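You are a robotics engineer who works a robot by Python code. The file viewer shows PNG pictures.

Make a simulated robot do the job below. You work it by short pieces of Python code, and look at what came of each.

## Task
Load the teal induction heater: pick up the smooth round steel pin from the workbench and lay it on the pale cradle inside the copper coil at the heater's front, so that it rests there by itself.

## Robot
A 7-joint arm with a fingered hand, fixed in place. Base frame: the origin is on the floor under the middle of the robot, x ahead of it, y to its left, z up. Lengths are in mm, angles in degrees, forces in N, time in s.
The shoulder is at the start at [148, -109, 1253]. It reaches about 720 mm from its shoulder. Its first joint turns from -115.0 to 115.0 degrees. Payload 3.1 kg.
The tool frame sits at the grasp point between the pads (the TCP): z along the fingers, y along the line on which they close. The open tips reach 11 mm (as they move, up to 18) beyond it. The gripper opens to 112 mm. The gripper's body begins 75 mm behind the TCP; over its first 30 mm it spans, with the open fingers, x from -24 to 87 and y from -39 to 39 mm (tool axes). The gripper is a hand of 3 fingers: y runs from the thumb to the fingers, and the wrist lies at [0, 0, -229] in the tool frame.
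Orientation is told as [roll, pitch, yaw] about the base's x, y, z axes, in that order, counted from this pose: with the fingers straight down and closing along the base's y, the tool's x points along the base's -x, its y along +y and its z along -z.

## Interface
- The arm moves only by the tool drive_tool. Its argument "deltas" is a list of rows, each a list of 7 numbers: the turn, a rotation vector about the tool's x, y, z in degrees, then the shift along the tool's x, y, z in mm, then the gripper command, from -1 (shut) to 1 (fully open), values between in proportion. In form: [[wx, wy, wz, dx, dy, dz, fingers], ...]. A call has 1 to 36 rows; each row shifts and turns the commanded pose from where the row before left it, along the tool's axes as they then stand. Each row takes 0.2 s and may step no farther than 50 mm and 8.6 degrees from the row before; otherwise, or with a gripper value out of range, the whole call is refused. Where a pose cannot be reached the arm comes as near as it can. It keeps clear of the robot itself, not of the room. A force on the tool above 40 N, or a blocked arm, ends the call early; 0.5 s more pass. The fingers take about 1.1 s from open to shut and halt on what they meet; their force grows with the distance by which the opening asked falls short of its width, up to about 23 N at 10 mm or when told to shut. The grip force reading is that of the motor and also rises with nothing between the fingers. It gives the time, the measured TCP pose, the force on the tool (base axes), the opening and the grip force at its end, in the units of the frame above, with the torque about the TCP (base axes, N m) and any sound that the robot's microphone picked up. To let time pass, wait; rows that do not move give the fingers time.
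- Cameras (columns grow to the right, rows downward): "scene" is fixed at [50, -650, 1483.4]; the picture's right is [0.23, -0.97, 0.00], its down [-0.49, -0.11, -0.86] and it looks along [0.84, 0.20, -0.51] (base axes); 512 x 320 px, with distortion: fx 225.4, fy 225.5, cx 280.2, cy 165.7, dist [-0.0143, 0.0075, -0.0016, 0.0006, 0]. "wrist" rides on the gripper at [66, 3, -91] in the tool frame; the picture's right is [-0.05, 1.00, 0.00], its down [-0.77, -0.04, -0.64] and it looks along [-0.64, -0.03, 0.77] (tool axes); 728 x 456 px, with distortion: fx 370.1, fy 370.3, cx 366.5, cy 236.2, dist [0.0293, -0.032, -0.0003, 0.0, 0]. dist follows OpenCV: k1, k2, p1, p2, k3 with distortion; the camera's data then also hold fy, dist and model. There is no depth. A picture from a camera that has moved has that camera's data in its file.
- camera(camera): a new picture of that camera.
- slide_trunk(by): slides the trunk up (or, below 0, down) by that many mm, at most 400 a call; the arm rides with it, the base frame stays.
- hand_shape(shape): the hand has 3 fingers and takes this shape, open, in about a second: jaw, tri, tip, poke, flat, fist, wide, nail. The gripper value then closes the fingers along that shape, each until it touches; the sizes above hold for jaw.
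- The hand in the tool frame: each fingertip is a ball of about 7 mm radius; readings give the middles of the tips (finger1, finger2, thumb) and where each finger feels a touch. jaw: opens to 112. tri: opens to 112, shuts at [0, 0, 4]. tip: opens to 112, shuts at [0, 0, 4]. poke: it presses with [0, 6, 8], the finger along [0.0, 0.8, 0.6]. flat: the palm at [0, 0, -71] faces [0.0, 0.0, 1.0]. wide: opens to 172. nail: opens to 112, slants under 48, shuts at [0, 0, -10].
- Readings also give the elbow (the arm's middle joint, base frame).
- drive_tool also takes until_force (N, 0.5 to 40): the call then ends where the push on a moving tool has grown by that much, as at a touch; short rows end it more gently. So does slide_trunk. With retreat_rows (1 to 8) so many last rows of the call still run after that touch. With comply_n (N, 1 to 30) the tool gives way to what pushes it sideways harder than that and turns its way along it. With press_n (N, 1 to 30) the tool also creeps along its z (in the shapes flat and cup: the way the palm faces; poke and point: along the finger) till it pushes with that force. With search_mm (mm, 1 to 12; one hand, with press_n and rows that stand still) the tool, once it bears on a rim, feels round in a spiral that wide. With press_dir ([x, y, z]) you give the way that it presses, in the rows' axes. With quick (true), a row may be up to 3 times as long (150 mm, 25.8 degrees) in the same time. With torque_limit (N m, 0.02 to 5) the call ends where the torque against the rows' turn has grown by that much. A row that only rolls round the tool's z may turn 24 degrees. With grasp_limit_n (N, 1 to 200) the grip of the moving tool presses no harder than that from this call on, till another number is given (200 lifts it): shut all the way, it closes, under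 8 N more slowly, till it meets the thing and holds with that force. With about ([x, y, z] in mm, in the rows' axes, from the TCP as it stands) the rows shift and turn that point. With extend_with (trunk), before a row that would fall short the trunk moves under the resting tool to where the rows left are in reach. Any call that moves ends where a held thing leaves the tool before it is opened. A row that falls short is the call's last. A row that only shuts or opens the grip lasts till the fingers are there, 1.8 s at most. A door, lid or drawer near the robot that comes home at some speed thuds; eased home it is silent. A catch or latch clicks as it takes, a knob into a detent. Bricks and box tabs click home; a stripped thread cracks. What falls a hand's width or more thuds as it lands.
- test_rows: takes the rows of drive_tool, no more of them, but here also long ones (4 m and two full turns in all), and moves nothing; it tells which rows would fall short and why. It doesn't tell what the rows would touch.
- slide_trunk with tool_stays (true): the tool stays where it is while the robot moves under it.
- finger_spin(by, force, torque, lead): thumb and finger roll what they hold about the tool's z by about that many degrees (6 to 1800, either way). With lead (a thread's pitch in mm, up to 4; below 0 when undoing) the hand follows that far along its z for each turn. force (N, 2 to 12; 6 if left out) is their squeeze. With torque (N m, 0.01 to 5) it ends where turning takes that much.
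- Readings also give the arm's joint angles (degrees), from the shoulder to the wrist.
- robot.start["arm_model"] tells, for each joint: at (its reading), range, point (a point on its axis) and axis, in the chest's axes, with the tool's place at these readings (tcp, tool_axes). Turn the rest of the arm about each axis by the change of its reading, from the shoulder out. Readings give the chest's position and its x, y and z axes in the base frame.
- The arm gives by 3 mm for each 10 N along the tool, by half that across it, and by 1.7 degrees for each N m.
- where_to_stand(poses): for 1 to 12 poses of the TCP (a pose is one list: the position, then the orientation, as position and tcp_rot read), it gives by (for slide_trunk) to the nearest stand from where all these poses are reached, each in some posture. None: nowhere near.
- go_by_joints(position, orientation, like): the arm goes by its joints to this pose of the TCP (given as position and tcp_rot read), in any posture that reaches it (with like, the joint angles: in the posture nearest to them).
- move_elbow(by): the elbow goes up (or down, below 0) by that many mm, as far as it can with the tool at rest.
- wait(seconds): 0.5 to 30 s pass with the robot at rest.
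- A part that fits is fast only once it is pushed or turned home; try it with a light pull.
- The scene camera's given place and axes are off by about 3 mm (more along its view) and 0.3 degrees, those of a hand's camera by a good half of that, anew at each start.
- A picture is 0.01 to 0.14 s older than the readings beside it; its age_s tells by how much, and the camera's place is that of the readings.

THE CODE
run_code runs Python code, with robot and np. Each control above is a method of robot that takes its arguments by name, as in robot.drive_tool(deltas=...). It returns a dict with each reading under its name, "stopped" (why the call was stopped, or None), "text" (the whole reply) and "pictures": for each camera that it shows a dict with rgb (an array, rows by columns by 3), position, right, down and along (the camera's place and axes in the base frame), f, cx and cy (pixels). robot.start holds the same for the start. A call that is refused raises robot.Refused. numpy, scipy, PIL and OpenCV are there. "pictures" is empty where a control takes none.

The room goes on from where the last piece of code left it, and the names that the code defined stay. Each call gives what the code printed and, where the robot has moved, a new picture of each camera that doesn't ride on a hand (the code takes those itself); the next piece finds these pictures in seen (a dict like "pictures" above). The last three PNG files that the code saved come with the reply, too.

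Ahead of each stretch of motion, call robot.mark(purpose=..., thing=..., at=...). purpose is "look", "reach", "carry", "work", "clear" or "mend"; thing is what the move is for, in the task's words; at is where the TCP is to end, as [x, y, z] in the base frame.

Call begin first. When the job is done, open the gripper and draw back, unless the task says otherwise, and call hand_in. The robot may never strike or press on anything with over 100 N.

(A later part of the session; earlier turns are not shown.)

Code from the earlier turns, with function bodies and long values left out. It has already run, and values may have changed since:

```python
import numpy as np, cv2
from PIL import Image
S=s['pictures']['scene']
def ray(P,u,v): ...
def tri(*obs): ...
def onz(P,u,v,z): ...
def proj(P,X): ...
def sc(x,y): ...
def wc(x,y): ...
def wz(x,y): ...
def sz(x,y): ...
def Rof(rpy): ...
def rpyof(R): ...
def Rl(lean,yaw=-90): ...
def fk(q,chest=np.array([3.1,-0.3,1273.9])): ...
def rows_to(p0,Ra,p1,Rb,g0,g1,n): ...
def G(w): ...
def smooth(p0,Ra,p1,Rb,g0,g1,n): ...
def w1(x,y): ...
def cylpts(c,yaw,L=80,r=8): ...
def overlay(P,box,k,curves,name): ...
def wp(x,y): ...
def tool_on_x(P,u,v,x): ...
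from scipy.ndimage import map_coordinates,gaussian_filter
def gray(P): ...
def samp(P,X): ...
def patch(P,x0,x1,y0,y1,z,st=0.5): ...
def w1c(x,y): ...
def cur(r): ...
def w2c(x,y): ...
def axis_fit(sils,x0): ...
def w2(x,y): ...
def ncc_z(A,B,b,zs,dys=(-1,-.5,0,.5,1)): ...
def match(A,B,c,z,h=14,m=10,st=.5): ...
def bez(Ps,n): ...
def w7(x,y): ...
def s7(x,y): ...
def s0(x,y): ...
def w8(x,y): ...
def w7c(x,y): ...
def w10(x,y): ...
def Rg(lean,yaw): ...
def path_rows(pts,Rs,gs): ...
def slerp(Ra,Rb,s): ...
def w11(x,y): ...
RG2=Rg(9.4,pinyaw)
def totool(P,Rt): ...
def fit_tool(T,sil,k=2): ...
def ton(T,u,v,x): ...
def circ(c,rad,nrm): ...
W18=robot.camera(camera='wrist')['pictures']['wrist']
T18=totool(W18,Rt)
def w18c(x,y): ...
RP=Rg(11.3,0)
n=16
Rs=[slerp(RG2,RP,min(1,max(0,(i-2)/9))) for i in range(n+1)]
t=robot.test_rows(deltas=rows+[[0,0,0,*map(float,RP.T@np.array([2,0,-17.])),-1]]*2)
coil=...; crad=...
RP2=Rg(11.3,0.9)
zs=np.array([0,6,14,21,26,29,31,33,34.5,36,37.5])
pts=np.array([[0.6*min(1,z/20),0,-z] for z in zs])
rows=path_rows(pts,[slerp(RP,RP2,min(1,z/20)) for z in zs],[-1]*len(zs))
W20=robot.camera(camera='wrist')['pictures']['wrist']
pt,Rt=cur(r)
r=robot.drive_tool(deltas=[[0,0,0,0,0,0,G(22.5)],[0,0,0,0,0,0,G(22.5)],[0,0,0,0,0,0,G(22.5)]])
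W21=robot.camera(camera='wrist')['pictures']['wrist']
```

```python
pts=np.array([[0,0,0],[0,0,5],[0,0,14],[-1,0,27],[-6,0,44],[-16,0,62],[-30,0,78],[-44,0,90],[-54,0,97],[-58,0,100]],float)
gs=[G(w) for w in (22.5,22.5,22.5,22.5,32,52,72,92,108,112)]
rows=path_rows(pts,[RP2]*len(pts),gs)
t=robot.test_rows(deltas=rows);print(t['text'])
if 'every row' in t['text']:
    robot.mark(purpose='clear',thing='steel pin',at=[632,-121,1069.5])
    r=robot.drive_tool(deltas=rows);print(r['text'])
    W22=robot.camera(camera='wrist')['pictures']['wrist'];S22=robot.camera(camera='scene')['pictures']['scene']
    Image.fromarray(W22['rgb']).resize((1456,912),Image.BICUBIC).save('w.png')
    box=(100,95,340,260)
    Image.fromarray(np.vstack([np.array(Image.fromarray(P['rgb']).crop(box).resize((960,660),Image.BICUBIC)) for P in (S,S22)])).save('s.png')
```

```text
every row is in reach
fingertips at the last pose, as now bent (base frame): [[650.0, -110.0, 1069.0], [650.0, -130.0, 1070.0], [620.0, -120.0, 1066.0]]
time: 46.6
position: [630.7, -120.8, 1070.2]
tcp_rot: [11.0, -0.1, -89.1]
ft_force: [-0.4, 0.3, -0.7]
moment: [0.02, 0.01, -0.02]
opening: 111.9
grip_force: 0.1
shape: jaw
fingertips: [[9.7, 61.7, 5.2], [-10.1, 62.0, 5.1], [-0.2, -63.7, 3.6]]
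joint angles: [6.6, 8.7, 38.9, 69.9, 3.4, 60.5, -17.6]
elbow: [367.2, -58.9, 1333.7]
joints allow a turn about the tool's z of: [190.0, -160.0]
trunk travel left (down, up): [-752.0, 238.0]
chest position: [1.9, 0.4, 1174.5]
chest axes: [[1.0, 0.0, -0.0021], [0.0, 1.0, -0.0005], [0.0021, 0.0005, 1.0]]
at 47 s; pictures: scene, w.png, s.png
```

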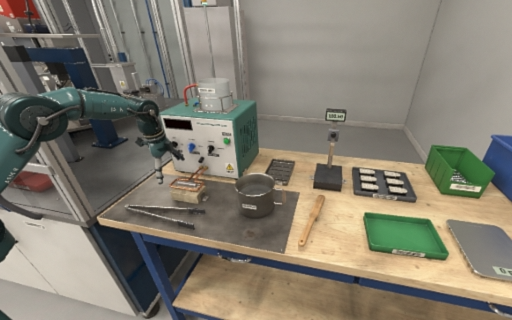

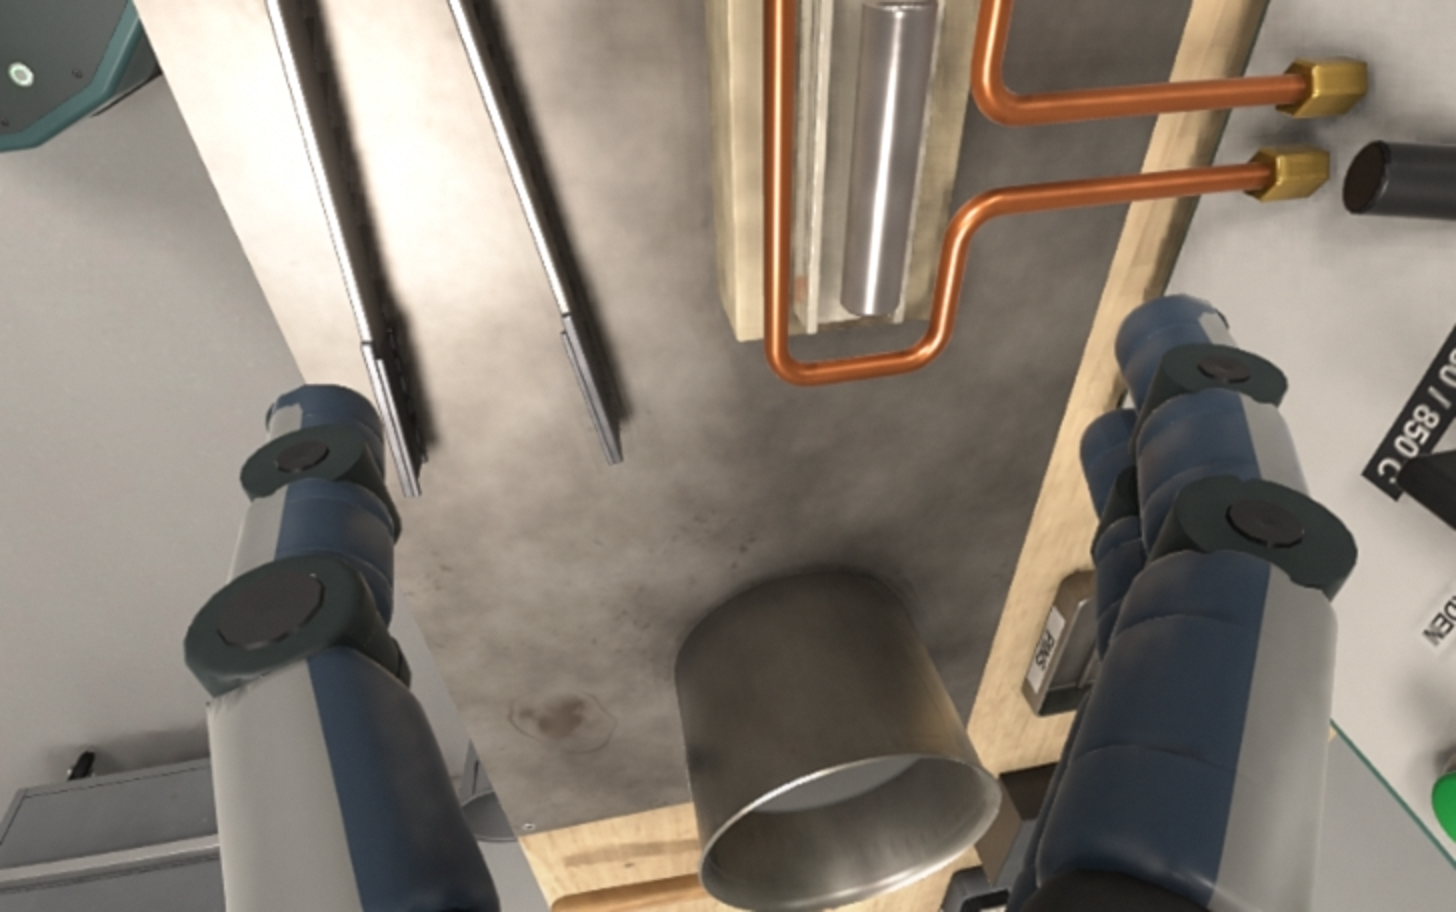

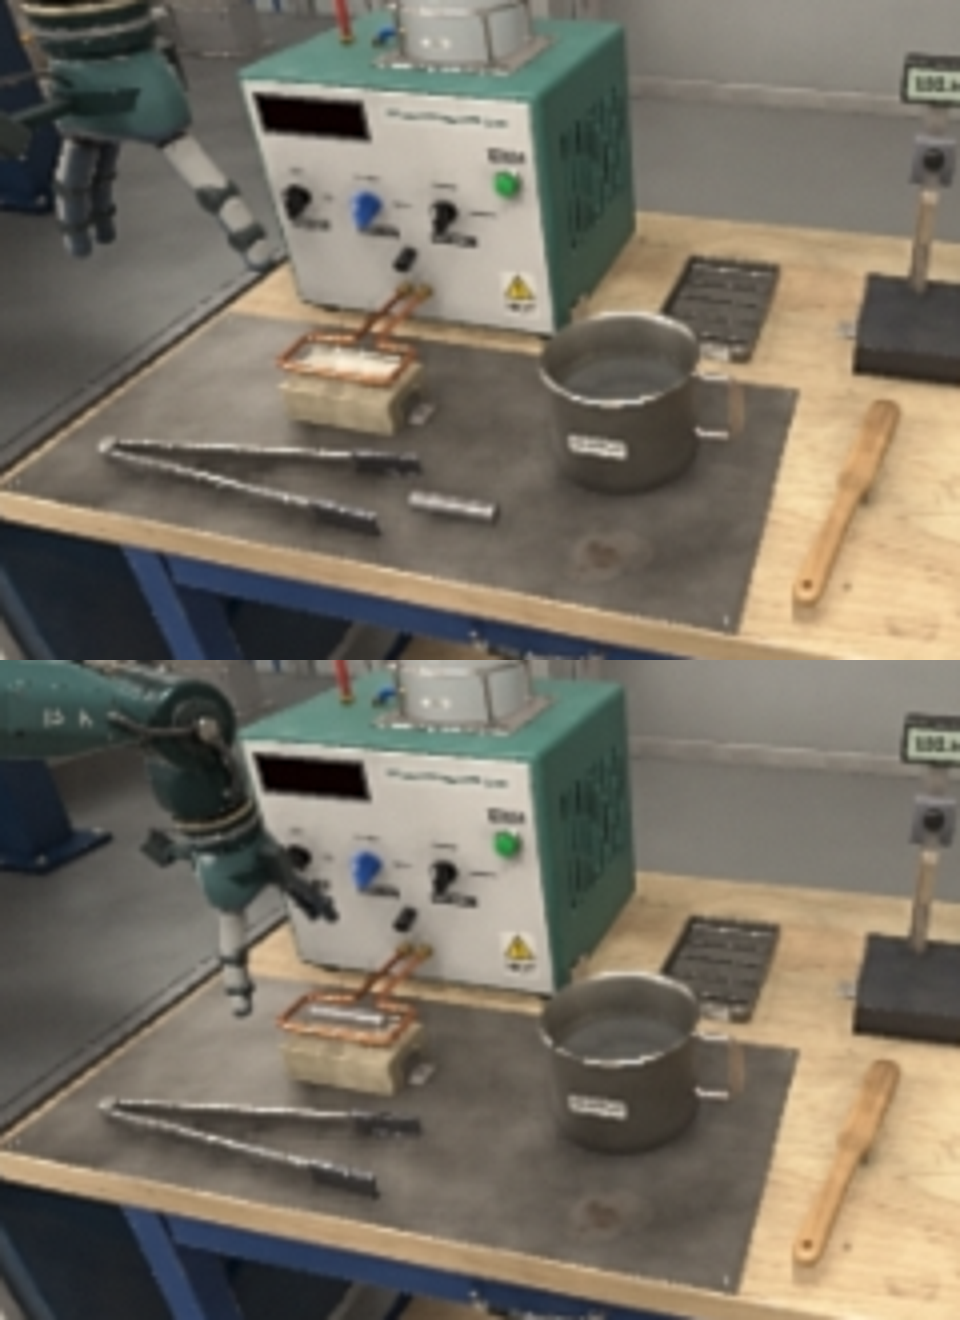

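```python
import time; time.sleep(2)
W23=robot.camera(camera='wrist')['pictures']['wrist']
print('change',np.abs(gaussian_filter(gray(W23),1)-gaussian_filter(gray(W22),1))[0:170,410:480].max().round(1))
def w23(x,y): return (W23,(x+.5)/2-.5,(y+.5)/2-.5)
print('pin ends',onz(*w23(900,0),962.5),onz(*w23(870,300),962.5))
print('cradle walls',onz(*w23(811,330),958.5),onz(*w23(897,321),958.5),'coil',onz(*w23(778,200),962.5),onz(*w23(950,290),962.5),onz(*w23(860,366),962.5))
```

```text
change 2.2
pin ends [694.1 -81.  962.5] [ 693.9 -158.3  962.5]
cradle walls [ 676.8 -168.4  958.5] [ 705.3 -169.   958.5] coil [ 664.7 -125.3  962.5] [ 719.7 -158.2  962.5] [ 692.6 -181.4  962.5]
at 47 s; pictures: none, as the robot has not moved
```

Request:
hand_in()

```text
Handed in.
```

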